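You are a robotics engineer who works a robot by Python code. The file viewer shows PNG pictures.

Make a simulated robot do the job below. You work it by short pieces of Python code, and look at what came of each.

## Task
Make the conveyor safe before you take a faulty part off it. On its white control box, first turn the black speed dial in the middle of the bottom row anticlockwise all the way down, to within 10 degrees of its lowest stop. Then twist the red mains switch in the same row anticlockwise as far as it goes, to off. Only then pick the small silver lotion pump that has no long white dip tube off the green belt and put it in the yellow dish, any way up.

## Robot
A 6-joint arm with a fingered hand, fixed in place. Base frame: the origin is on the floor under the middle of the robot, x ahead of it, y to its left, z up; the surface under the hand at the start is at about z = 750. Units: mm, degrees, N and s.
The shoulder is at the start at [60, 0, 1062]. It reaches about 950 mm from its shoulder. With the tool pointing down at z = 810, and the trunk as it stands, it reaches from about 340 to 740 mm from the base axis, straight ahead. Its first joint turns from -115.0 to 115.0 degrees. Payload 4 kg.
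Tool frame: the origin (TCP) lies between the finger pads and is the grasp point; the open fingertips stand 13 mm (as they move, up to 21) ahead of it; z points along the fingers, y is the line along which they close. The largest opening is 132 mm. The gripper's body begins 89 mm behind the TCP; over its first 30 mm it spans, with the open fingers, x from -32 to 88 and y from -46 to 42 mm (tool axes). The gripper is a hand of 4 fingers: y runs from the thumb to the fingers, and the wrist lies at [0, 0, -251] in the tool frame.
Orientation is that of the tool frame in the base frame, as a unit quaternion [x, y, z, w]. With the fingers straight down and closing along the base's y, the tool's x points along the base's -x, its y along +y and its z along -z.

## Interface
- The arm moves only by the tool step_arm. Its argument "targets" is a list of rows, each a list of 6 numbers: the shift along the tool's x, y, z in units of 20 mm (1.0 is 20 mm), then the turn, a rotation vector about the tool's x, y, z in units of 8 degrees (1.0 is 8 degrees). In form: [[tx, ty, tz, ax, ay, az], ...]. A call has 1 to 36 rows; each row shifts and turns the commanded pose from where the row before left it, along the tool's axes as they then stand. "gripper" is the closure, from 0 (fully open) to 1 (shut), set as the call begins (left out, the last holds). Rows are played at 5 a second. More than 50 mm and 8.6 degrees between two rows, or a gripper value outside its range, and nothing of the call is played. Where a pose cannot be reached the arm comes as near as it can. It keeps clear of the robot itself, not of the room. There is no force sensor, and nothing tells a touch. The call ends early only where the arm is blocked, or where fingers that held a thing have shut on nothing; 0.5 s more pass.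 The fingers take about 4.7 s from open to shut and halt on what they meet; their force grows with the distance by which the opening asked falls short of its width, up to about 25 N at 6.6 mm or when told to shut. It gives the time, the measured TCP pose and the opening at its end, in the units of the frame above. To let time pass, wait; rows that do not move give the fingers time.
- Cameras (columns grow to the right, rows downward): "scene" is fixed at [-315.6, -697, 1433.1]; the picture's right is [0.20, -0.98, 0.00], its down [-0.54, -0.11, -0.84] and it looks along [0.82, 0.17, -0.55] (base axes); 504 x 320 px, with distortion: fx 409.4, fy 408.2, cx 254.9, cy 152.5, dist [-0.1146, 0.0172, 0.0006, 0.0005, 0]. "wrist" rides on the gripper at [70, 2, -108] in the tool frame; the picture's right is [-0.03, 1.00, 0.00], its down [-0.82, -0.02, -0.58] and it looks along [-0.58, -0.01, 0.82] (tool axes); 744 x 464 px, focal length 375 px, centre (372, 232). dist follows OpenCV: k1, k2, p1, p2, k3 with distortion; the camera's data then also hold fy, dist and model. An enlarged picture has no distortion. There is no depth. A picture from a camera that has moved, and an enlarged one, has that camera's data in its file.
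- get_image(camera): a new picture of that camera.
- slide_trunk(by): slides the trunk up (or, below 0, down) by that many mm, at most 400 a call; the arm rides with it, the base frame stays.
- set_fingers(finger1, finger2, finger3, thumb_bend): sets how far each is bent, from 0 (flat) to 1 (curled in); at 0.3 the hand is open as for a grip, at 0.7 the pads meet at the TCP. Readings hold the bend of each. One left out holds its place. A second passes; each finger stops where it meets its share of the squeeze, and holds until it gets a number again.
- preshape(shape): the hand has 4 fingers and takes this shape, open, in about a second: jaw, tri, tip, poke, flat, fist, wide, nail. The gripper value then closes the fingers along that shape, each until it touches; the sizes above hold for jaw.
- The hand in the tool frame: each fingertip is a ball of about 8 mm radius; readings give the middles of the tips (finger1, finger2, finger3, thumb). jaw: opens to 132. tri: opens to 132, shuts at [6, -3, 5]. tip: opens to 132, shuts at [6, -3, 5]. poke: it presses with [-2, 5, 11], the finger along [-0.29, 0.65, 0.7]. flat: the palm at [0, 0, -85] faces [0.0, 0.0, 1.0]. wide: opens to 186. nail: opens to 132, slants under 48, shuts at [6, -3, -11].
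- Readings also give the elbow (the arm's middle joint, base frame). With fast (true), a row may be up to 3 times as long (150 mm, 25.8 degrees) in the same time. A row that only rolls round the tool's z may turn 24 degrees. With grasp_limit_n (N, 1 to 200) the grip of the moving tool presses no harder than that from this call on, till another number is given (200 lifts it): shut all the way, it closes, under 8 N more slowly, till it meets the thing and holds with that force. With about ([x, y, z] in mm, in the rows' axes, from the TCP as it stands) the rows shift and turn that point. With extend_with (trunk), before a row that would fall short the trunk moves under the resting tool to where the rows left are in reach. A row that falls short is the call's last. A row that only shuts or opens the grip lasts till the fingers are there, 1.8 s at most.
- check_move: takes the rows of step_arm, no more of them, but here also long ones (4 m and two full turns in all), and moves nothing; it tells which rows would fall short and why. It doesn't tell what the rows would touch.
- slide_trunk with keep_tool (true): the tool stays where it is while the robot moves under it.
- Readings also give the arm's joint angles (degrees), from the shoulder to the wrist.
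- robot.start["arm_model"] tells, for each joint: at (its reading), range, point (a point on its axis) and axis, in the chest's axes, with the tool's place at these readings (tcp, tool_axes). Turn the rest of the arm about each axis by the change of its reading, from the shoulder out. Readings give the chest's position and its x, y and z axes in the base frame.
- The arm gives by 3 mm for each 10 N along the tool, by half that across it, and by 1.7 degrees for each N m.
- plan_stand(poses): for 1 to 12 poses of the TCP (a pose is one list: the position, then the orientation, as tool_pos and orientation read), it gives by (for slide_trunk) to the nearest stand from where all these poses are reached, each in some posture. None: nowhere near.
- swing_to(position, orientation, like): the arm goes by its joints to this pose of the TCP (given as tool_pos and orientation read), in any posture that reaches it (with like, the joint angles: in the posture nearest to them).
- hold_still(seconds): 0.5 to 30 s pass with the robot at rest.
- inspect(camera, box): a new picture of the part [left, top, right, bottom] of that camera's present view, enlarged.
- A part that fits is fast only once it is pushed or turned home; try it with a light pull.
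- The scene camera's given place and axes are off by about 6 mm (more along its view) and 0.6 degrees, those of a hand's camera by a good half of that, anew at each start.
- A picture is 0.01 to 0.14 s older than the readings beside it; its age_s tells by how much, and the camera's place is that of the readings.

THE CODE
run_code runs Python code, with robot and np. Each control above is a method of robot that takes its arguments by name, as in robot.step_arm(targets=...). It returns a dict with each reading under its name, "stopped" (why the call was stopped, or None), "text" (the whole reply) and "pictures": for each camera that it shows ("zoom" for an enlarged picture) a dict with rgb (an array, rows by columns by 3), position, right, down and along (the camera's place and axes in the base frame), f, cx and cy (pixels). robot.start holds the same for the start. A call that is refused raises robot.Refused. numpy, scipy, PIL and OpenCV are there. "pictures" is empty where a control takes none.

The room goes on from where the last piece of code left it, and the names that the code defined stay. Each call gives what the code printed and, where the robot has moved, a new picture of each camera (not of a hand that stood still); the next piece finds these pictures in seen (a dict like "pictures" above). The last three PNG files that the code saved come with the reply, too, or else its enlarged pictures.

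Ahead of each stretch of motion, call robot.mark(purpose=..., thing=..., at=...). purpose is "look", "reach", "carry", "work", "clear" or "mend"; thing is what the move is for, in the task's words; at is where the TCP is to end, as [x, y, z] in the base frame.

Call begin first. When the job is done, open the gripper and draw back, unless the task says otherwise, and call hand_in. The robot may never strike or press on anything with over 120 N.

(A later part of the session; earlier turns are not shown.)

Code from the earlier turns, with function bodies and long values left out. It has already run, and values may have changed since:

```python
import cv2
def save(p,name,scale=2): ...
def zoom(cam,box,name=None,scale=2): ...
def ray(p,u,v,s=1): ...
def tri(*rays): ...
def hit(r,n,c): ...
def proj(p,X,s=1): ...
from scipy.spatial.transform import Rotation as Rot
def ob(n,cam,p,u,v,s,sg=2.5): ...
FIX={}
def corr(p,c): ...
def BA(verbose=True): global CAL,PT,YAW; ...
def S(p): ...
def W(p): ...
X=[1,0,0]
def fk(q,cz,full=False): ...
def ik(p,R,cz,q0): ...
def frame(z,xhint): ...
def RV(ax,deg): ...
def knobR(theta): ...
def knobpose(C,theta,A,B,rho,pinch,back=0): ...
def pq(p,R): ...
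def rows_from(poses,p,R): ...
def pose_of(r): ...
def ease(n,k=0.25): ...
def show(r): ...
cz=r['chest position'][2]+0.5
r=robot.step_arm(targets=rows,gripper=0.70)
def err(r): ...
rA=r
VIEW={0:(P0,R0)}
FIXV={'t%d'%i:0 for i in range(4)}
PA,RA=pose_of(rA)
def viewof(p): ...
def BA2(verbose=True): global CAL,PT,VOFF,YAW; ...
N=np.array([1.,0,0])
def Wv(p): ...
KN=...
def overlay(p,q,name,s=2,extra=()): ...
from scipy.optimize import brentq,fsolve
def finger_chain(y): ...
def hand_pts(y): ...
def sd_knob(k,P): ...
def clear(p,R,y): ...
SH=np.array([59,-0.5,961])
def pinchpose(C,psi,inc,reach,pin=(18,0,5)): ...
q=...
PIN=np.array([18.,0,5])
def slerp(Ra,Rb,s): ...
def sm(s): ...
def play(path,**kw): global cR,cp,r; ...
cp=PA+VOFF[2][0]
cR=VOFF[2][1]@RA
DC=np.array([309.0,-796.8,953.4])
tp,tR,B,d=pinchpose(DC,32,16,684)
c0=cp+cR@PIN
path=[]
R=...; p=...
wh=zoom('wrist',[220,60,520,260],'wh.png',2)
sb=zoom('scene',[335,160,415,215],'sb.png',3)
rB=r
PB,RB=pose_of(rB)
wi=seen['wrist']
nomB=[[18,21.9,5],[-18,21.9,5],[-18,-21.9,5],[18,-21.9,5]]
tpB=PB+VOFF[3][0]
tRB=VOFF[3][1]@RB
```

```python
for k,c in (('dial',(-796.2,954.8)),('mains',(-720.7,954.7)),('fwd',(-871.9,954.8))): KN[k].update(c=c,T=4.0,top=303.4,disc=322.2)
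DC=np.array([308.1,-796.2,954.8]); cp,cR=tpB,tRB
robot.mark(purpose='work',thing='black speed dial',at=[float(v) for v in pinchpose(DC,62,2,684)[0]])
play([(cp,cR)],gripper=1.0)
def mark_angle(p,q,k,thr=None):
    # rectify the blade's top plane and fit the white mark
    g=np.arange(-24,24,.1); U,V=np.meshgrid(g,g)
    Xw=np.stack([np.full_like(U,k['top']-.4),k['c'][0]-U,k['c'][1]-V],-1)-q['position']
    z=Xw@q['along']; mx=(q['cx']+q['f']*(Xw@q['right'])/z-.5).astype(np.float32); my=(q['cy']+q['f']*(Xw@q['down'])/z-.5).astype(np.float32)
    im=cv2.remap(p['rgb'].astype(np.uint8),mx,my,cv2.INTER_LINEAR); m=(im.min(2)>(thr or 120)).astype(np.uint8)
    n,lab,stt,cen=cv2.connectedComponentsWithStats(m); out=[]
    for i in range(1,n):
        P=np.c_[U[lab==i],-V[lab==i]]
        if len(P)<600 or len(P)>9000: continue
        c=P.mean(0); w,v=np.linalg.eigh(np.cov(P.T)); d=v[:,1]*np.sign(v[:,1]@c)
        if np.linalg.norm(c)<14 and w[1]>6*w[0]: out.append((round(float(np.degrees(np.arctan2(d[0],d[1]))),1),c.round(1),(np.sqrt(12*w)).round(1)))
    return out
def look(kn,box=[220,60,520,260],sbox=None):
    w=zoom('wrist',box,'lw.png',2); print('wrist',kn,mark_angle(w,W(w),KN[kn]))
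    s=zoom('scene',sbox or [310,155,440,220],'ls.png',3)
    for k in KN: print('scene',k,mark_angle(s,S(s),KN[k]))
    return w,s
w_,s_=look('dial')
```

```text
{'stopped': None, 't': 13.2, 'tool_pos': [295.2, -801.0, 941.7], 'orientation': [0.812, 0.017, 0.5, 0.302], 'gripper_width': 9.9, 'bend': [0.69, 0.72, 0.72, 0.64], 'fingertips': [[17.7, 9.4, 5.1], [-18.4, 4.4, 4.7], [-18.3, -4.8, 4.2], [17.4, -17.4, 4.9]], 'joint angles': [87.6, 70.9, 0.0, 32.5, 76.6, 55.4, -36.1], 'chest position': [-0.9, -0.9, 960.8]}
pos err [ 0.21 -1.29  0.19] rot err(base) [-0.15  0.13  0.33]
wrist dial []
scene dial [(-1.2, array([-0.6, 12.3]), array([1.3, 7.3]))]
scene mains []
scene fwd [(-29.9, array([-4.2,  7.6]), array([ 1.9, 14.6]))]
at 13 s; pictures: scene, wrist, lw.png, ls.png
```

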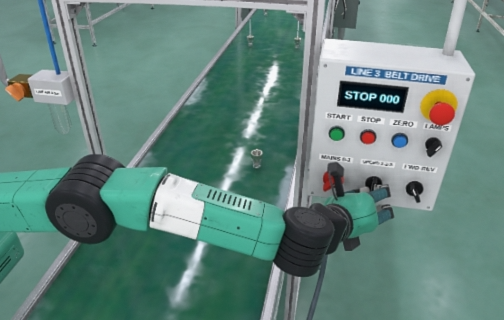

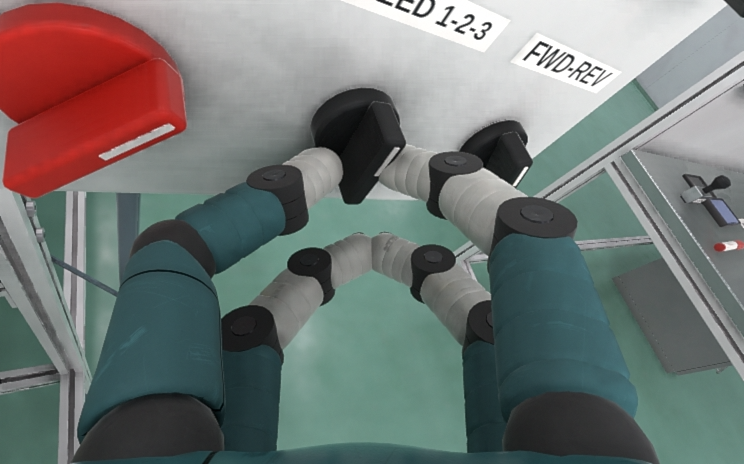

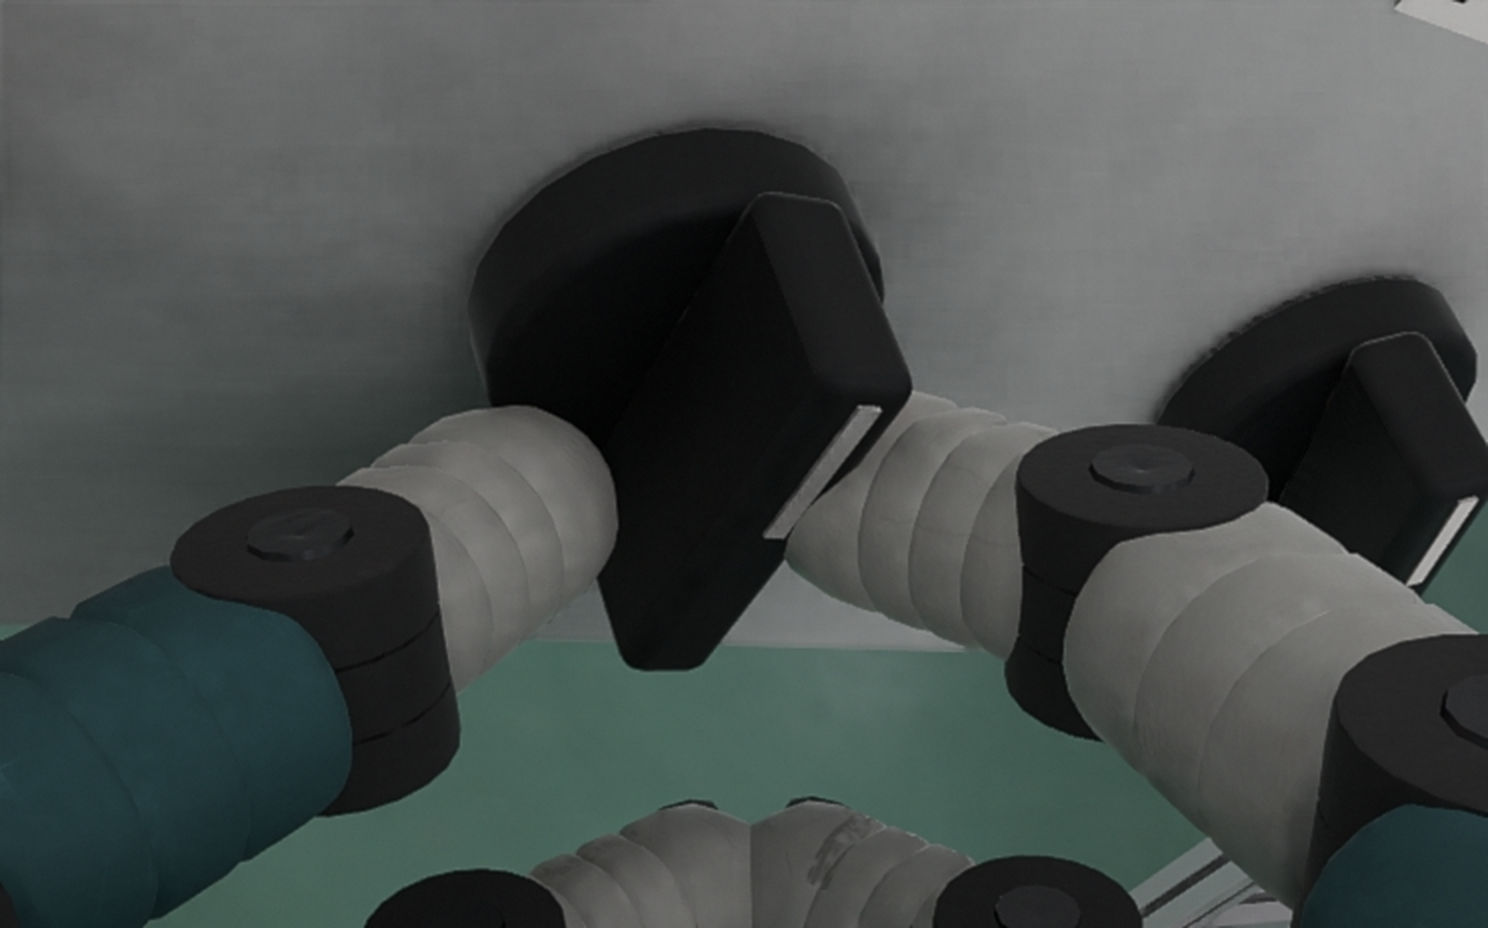

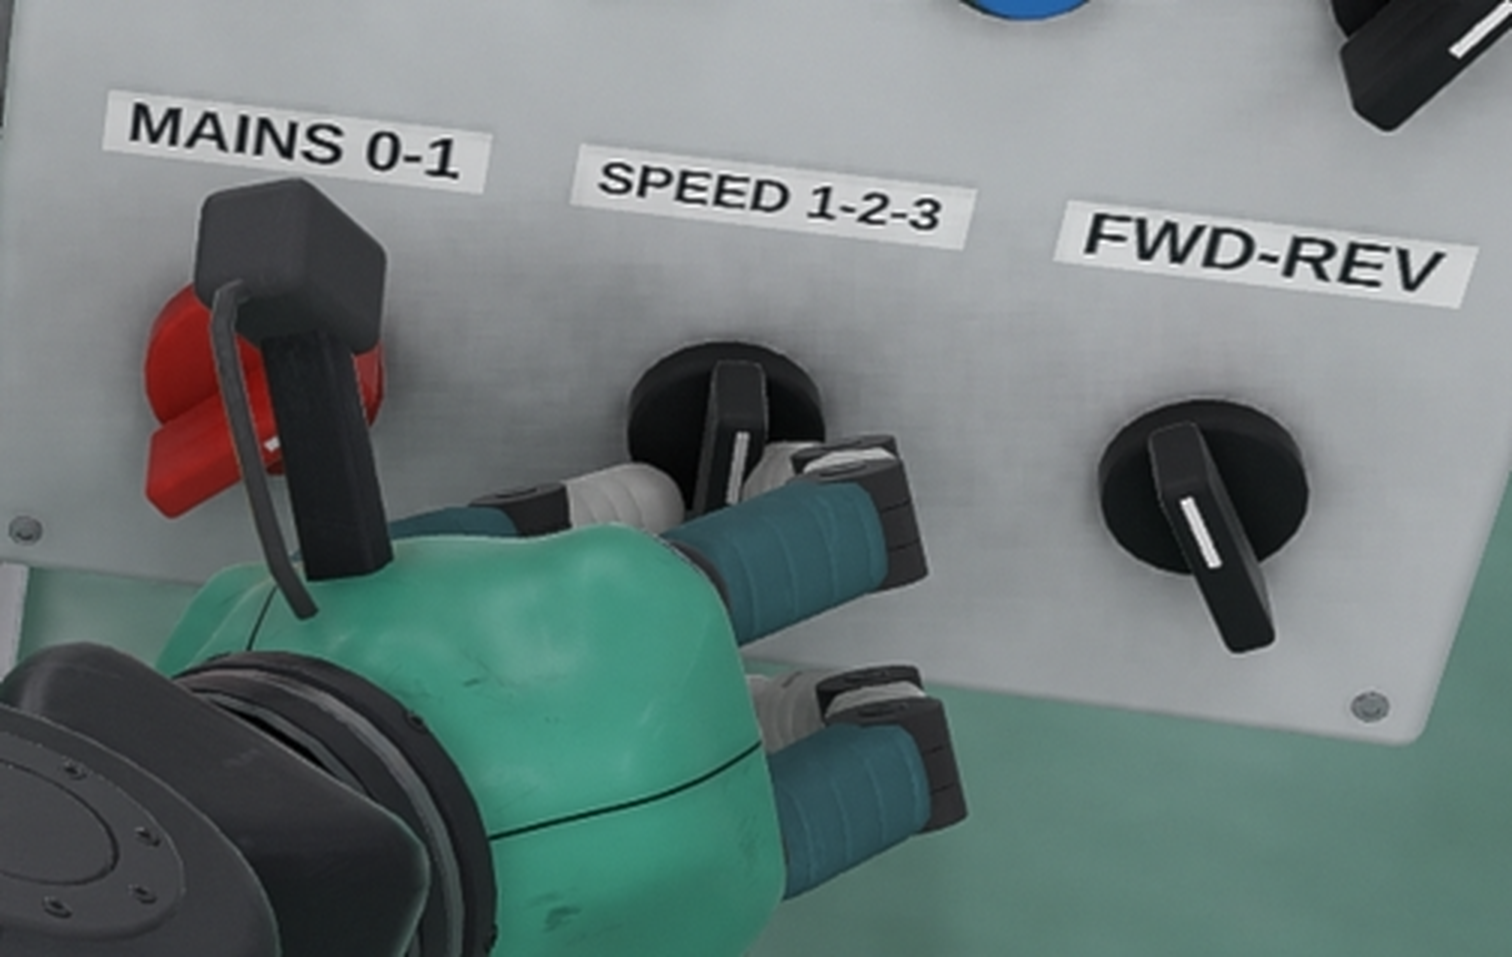

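```python
def inc_of(psi): return float(np.interp(psi,[32,40,50,60,70],[16,12.5,7.5,3,0]))
def turn_path(C,a,b,n,reach=684):
    return [pinchpose(C,a+(b-a)*s,inc_of(a+(b-a)*s),reach)[:2] for s in ease(n,.25)]
play(turn_path(DC,32,65,11))
w_,s_=look('dial')
```

```text
{'stopped': None, 't': 15.9, 'tool_pos': [295.5, -810.7, 950.8], 'orientation': [0.735, 0.247, 0.412, 0.479], 'gripper_width': 8.0, 'bend': [0.71, 0.72, 0.72, 0.66], 'fingertips': [[17.6, 7.1, 3.9], [-18.4, 4.4, 4.7], [-18.3, -4.8, 4.2], [18.6, -11.0, 2.7]], 'joint angles': [88.1, 72.6, 0.0, 32.3, 85.8, 55.8, -78.0], 'chest position': [-1.0, -0.8, 960.8]}
pos err [ 1.28 -3.33  1.61] rot err(base) [-0.19 -0.23 -0.23]
wrist dial [(-70.9, array([-3.8, -7.2]), array([1.5, 4.9]))]
scene dial []
scene mains [(44.8, array([7.4, 7.8]), array([ 1.7, 17.9]))]
scene fwd [(-29.8, array([-4.2,  7.6]), array([ 1.9, 14.6]))]
at 16 s; pictures: scene, wrist, lw.png, ls.png
```

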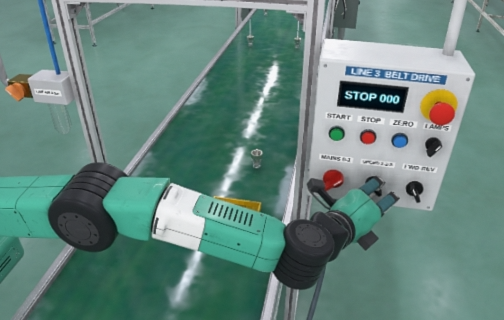

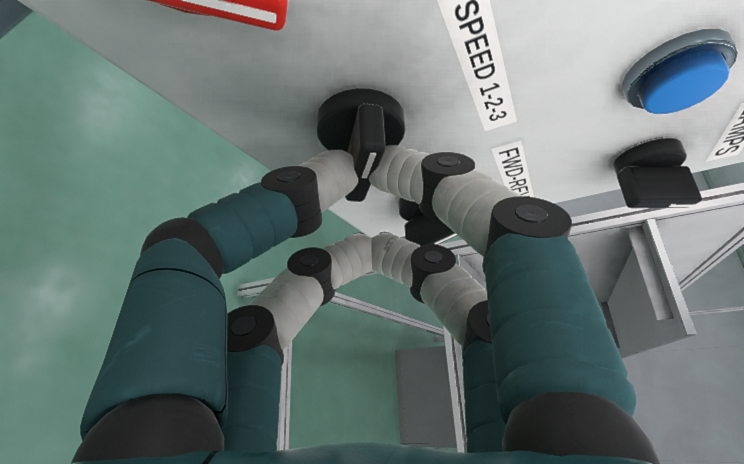

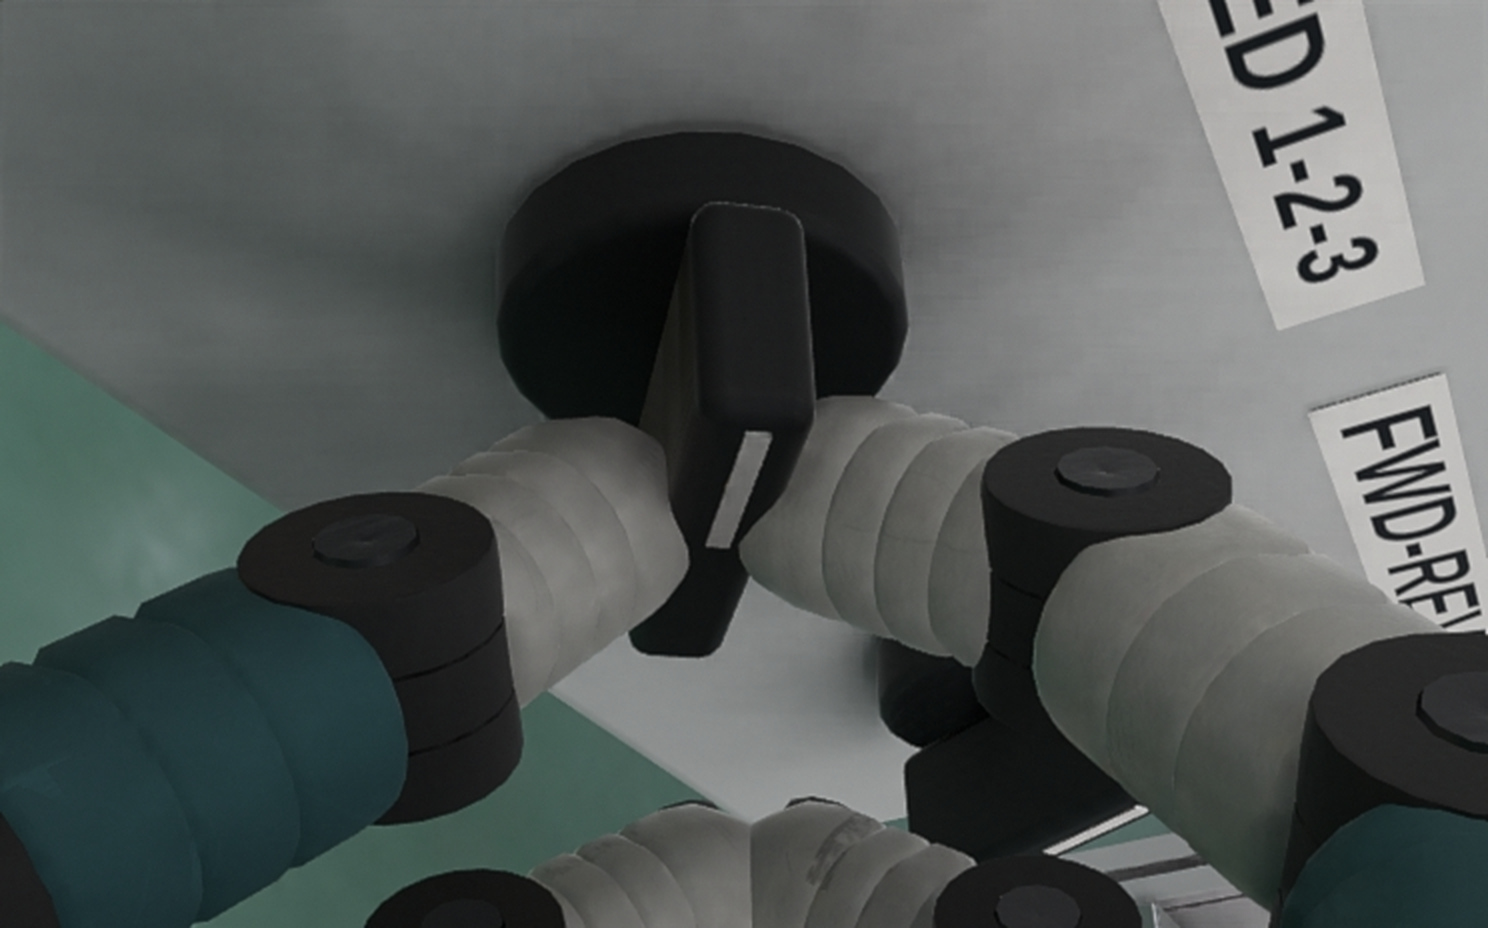

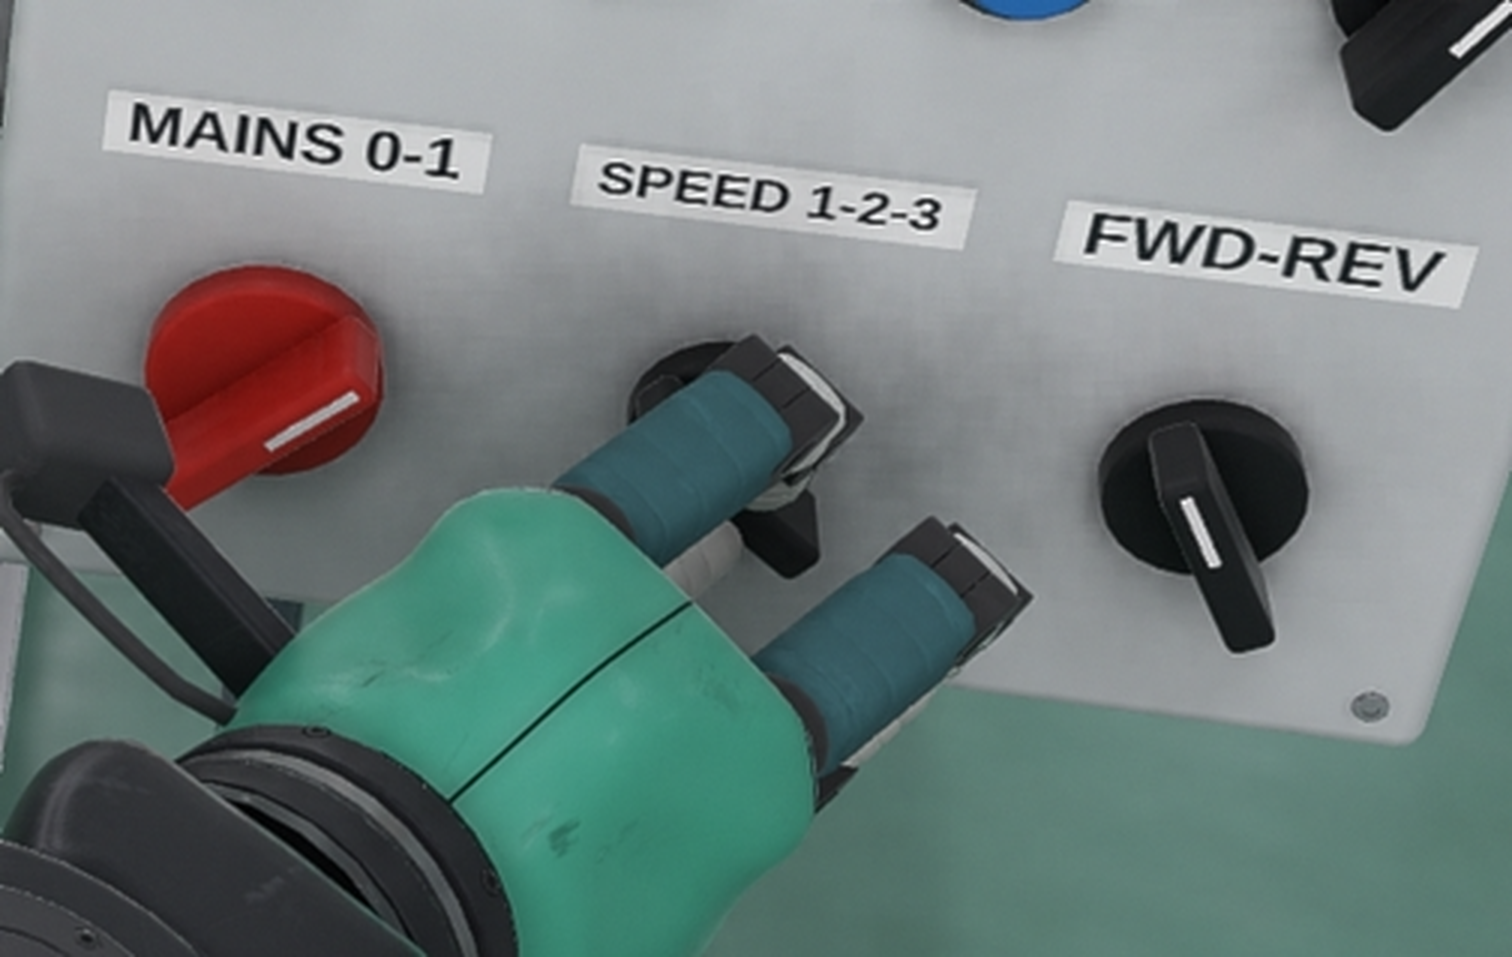

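```python
def ang(q,a,b,s):
    A_=hit(ray(q,*a,s),X,303);B_=hit(ray(q,*b,s),X,303); d=A_-B_; return round(float(np.degrees(np.arctan2(-d[1],d[2]))),1),A_,B_
print(ang(W(w_),(759,432),(718,548),2))
def hand_psi(r):
    p,R=pose_of(r); t=np.array(r['fingertips']); d=R@(t[0]-t[3]); return np.degrees(np.arctan2(d[2],-d[1])),[p+R@x for x in t]
print(hand_psi(r))
t=hit(ray(S(s_),805,567,3),X,303.6); print(t,np.degrees(np.arctan2(t[1]-KN['dial']['c'][0],KN['dial']['c'][1]-t[2])))
for psi in (75,85,95): 
    p,R,B,d=pinchpose(DC,psi,0,684); print(psi,clear(p+[1,-3,1],R,8))
```

```text
(-52.2, array([ 303.  , -783.96,  964.86]), array([ 303.  , -795.7 ,  955.75]))
(np.float64(60.49205184709571), [array([ 308.04, -802.3 ,  962.95]), array([ 289.41, -828.83,  947.06]), array([ 289.33, -824.65,  938.85]), array([ 308.14, -793.35,  947.14])])
[ 303.6  -809.58  944.79] -53.209650340956905
75 {'dial blade': (-11.7, 'th'), 'dial disc': (4.9, 'f1'), 'panel': 13.5}
85 {'dial blade': (-11.8, 'th'), 'dial disc': (4.9, 'f1'), 'panel': 13.5}
95 {'dial blade': (-11.8, 'f1'), 'dial disc': (4.9, 'f1'), 'panel': 13.5}
at 16 s; pictures: none, as the robot has not moved
```

```python
robot.mark(purpose='work',thing='black speed dial',at=[float(v) for v in pinchpose(DC,80,0,684)[0]])
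off=np.array([0,1.2,-0.4])
pa=turn_path(DC,65,80,6); pa=[(p+off*s,R) for (p,R),s in zip(pa,ease(6))]
play(pa)
w_,s_=look('dial'); print(hand_psi(r))
```

```text
{'stopped': None, 't': 17.4, 'tool_pos': [294.0, -808.5, 954.8], 'orientation': [0.665, 0.317, 0.382, 0.558], 'gripper_width': 7.9, 'bend': [0.7, 0.72, 0.72, 0.66], 'fingertips': [[18.1, 7.9, 4.8], [-18.4, 4.4, 4.7], [-18.3, -4.8, 4.2], [18.9, -11.0, 3.2]], 'joint angles': [88.5, 74.4, 0.0, 33.0, 95.1, 58.3, -98.5], 'chest position': [-1.0, -1.0, 960.9]}
pos err [-0.68 -0.7   2.66] rot err(base) [ 0.15 -0.25 -0.12]
wrist dial []
scene dial []
scene mains [(44.9, array([7.3, 7.7]), array([ 1.9, 18.2]))]
scene fwd [(-29.8, array([-4.2,  7.6]), array([ 1.9, 14.5]))]
(np.float64(75.30619858357558), [array([ 307.28, -796.95,  964.96]), array([ 288.7 , -827.23,  955.89]), array([ 288.36, -825.27,  946.89]), array([ 306.4 , -792.13,  946.62])])
at 17 s; pictures: scene, wrist, lw.png, ls.png
```

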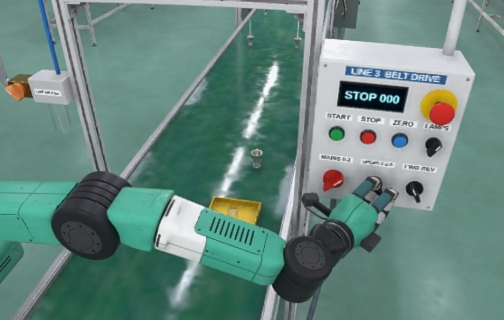

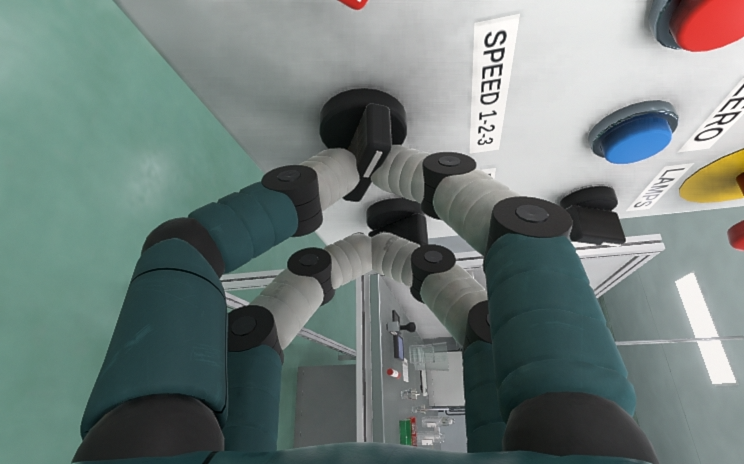

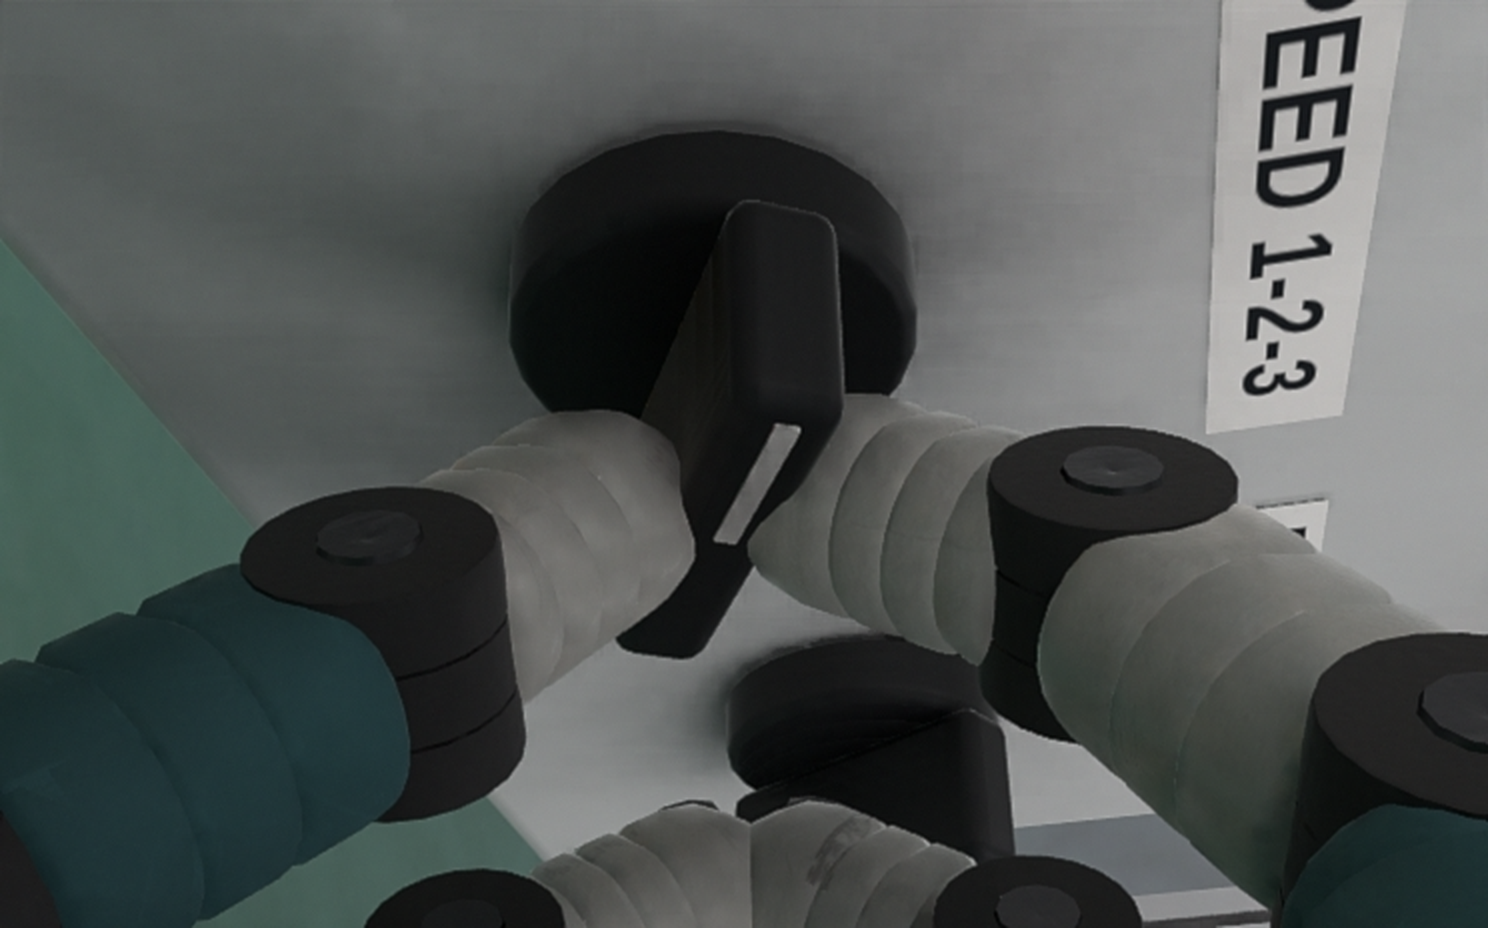

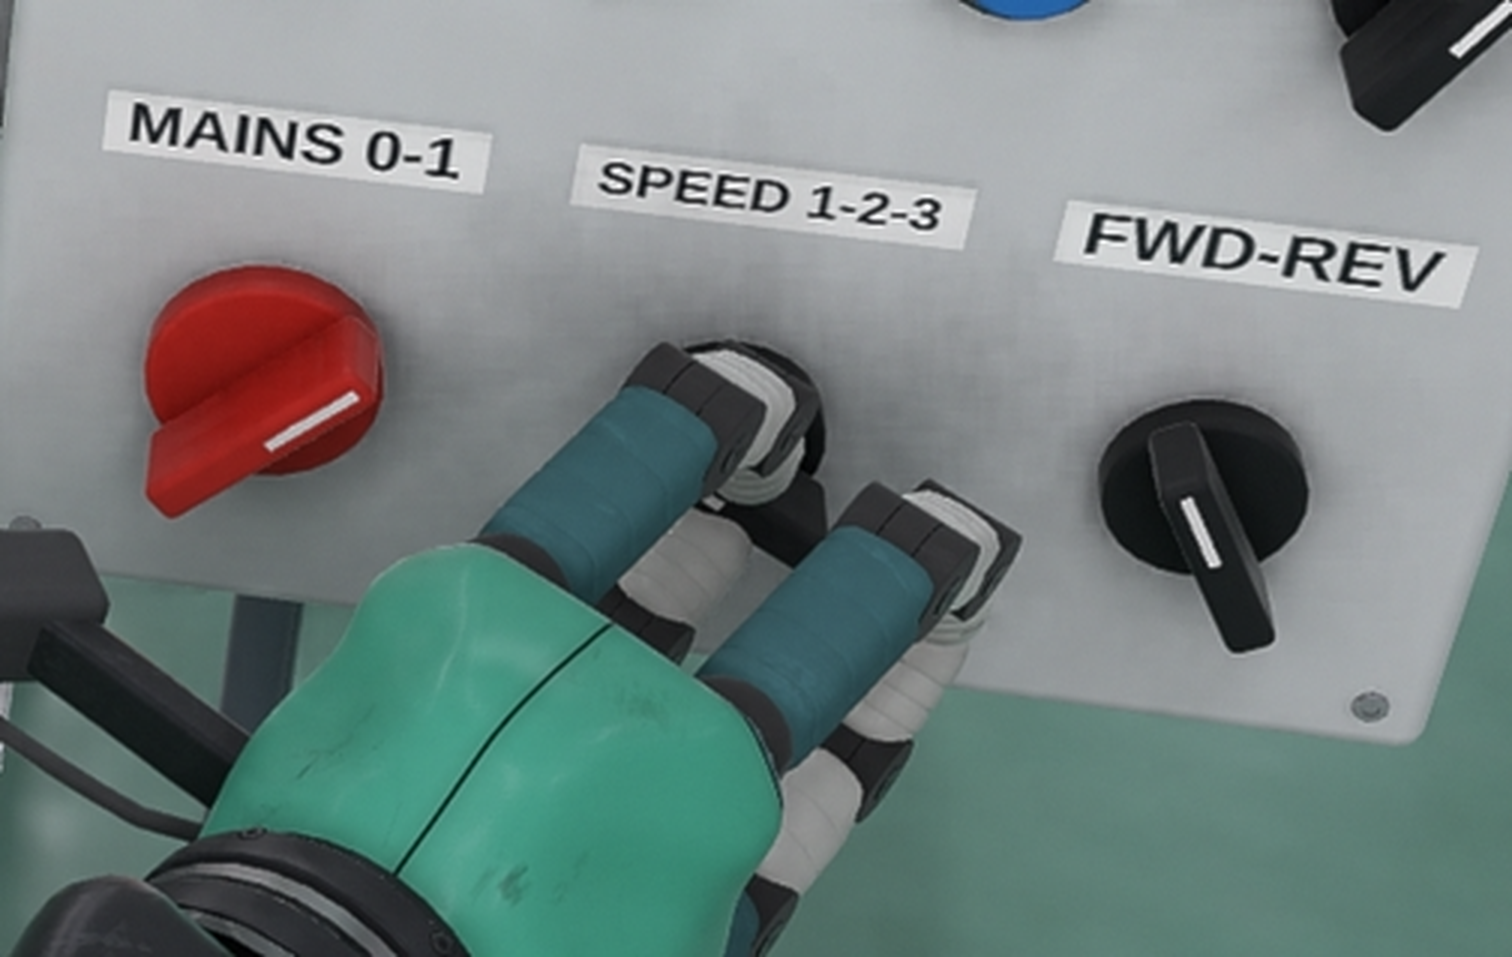

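```python
print(ang(W(w_),(789,425),(725,543),2))
```

```text
(-60.8, array([ 303.  , -781.8 ,  963.62]), array([ 303.  , -794.78,  956.35]))
at 17 s; pictures: none, as the robot has not moved
```

```python
pa=[(p+off,R) for p,R in turn_path(DC,80,94,6)]
pa=[(p+np.array([0.4,0,-1.0])*s,R) for (p,R),s in zip(pa,ease(6))]
robot.mark(purpose='work',thing='black speed dial',at=[float(v) for v in pa[-1][0]])
play(pa)
w_,s_=look('dial'); print(hand_psi(r))
```

```text
{'stopped': None, 't': 19.0, 'tool_pos': [295.4, -809.5, 957.3], 'orientation': [0.591, 0.361, 0.343, 0.634], 'gripper_width': 8.1, 'bend': [0.7, 0.72, 0.72, 0.66], 'fingertips': [[18.1, 8.5, 5.3], [-18.4, 4.4, 4.7], [-18.3, -4.8, 4.2], [19.9, -9.8, 2.1]], 'joint angles': [88.6, 77.3, 0.0, 32.1, 104.1, 61.4, -116.7], 'chest position': [-1.2, -0.8, 960.8]}
pos err [ 0.23 -1.44  2.99] rot err(base) [ 0.25 -0.49 -0.21]
wrist dial []
scene dial []
scene mains [(44.9, array([7.2, 7.6]), array([ 2. , 18.3]))]
scene fwd [(-29.9, array([-4.2,  7.6]), array([ 1.9, 14.6]))]
(np.float64(83.93987715576927), [array([ 309.02, -796.  ,  965.05]), array([ 290.16, -827.44,  962.84]), array([ 289.85, -827.7 ,  953.64]), array([ 307.32, -794.04,  946.56])])
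at 19 s; pictures: scene, wrist, lw.png, ls.png
```

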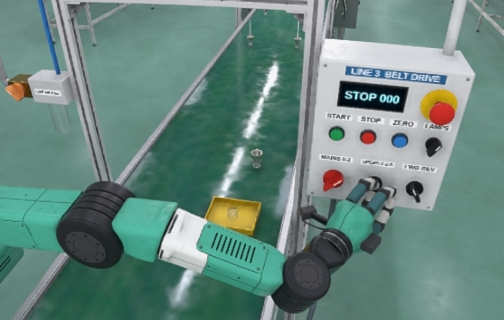

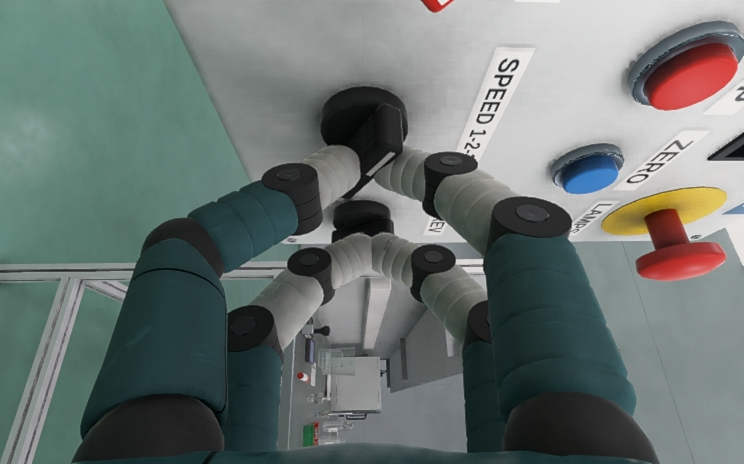

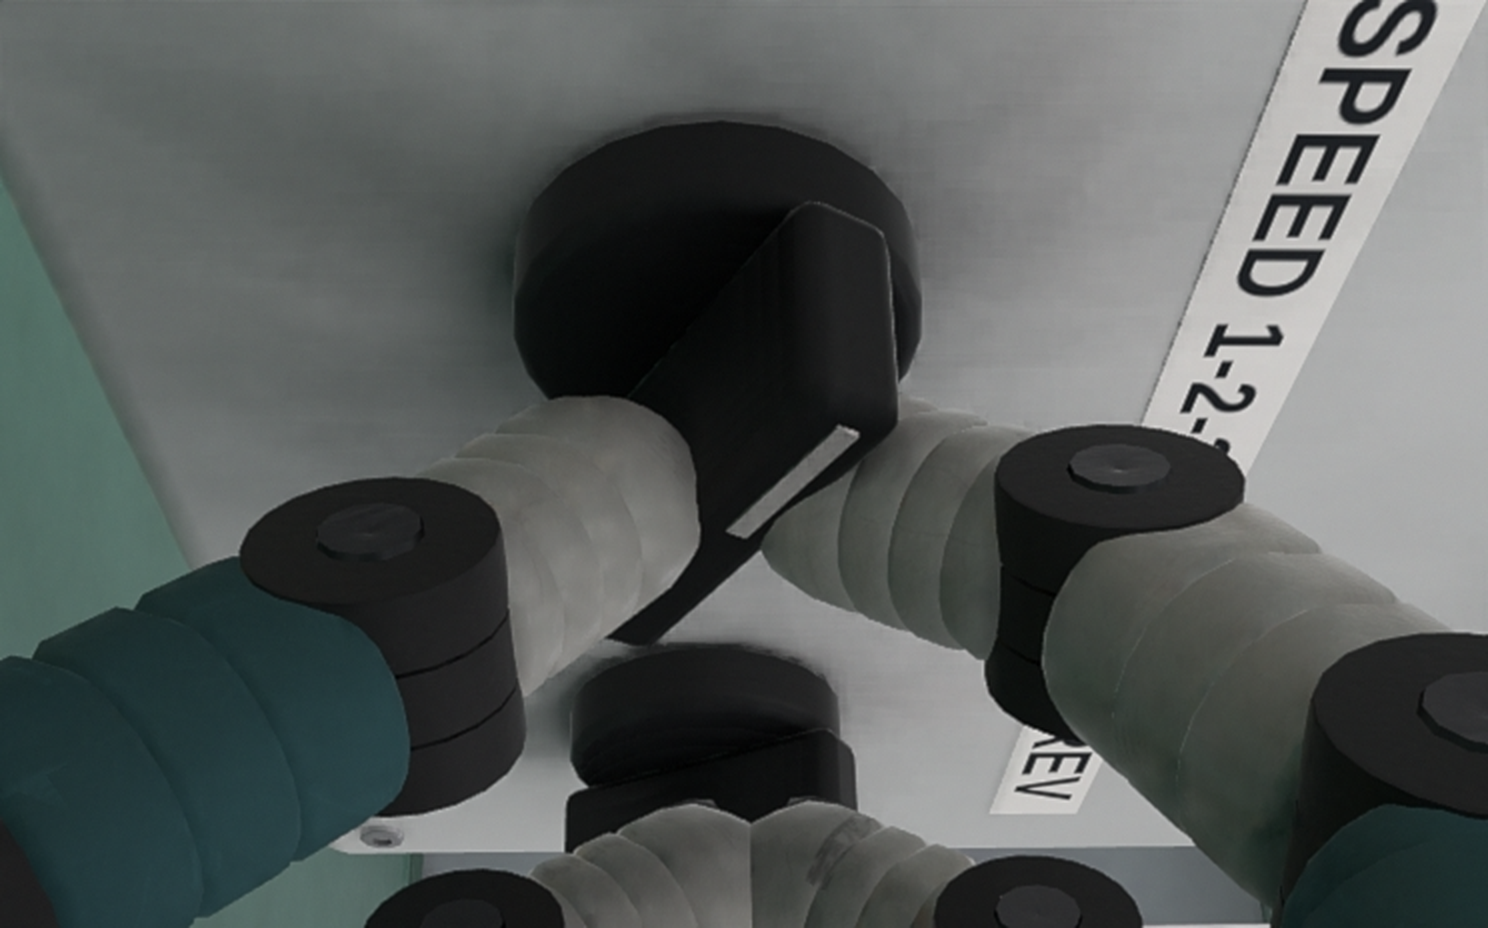

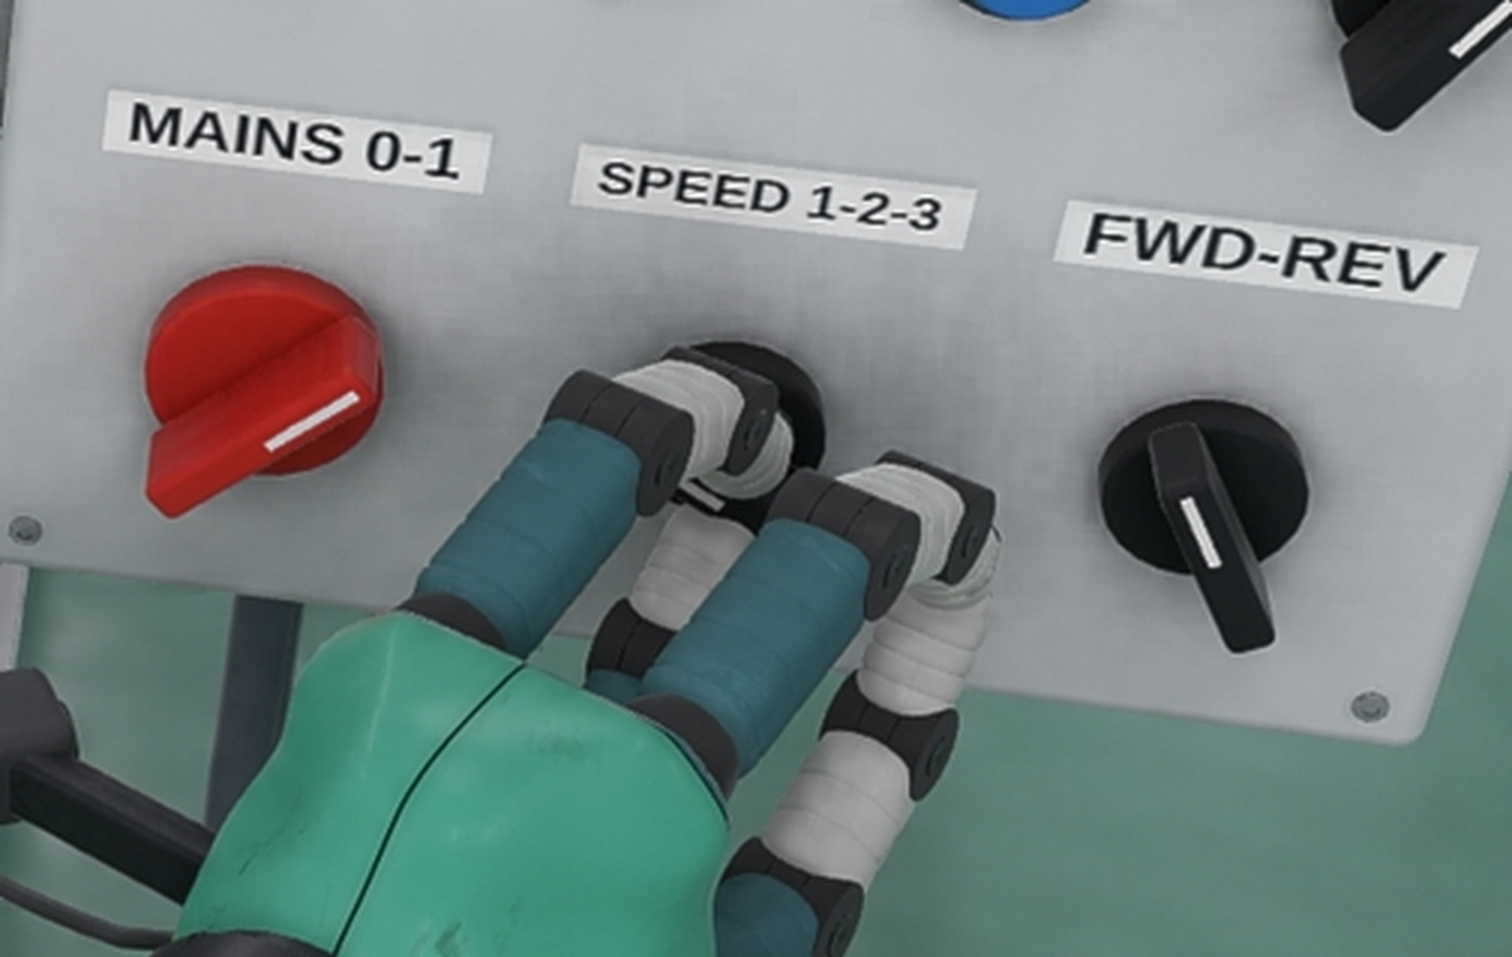

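```python
a=ang(W(w_),(850,430),(735,534),2); print(a)
if abs(a[0]+61)<2.5:
    robot.mark(purpose='clear',thing='black speed dial',at=[float(v) for v in cp-[28,0,0]])
    play([(cp,cR)],gripper=0.77)
    w_,s_=look('dial'); print(hand_psi(r))
```

```text
(-59.8, array([ 303.  , -782.67,  962.91]), array([ 303.  , -795.12,  955.65]))
{'stopped': None, 't': 20.3, 'tool_pos': [295.5, -808.2, 955.8], 'orientation': [0.589, 0.367, 0.34, 0.634], 'gripper_width': 30.3, 'bend': [0.61, 0.61, 0.61, 0.61], 'fingertips': [[18.3, 23.7, 5.0], [-17.5, 23.2, 5.6], [-18.1, -22.6, 5.1], [18.3, -23.1, 4.5]], 'joint angles': [88.5, 77.1, 0.0, 32.6, 103.7, 61.5, -117.4], 'chest position': [-1.0, -0.5, 960.8]}
pos err [ 0.33 -0.14  1.49] rot err(base) [-0.25  0.07  0.06]
wrist dial [(-59.8, array([-6.9,  4.5]), array([ 1.5, 14.1]))]
scene dial [(-60.0, array([-7.6,  4. ]), array([ 1.4, 14.3]))]
scene mains [(44.9, array([7.2, 7.6]), array([ 2. , 18.2]))]
scene fwd [(-29.9, array([-4.2,  7.6]), array([ 1.9, 14.6]))]
(np.float64(93.94899035651149), [array([ 308.99, -793.12,  978.43]), array([ 291.65, -824.39,  980.27]), array([ 290.86, -828.06,  934.62]), array([ 308.5 , -796.34,  931.74])])
at 20 s; pictures: scene, wrist, lw.png, ls.png
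```

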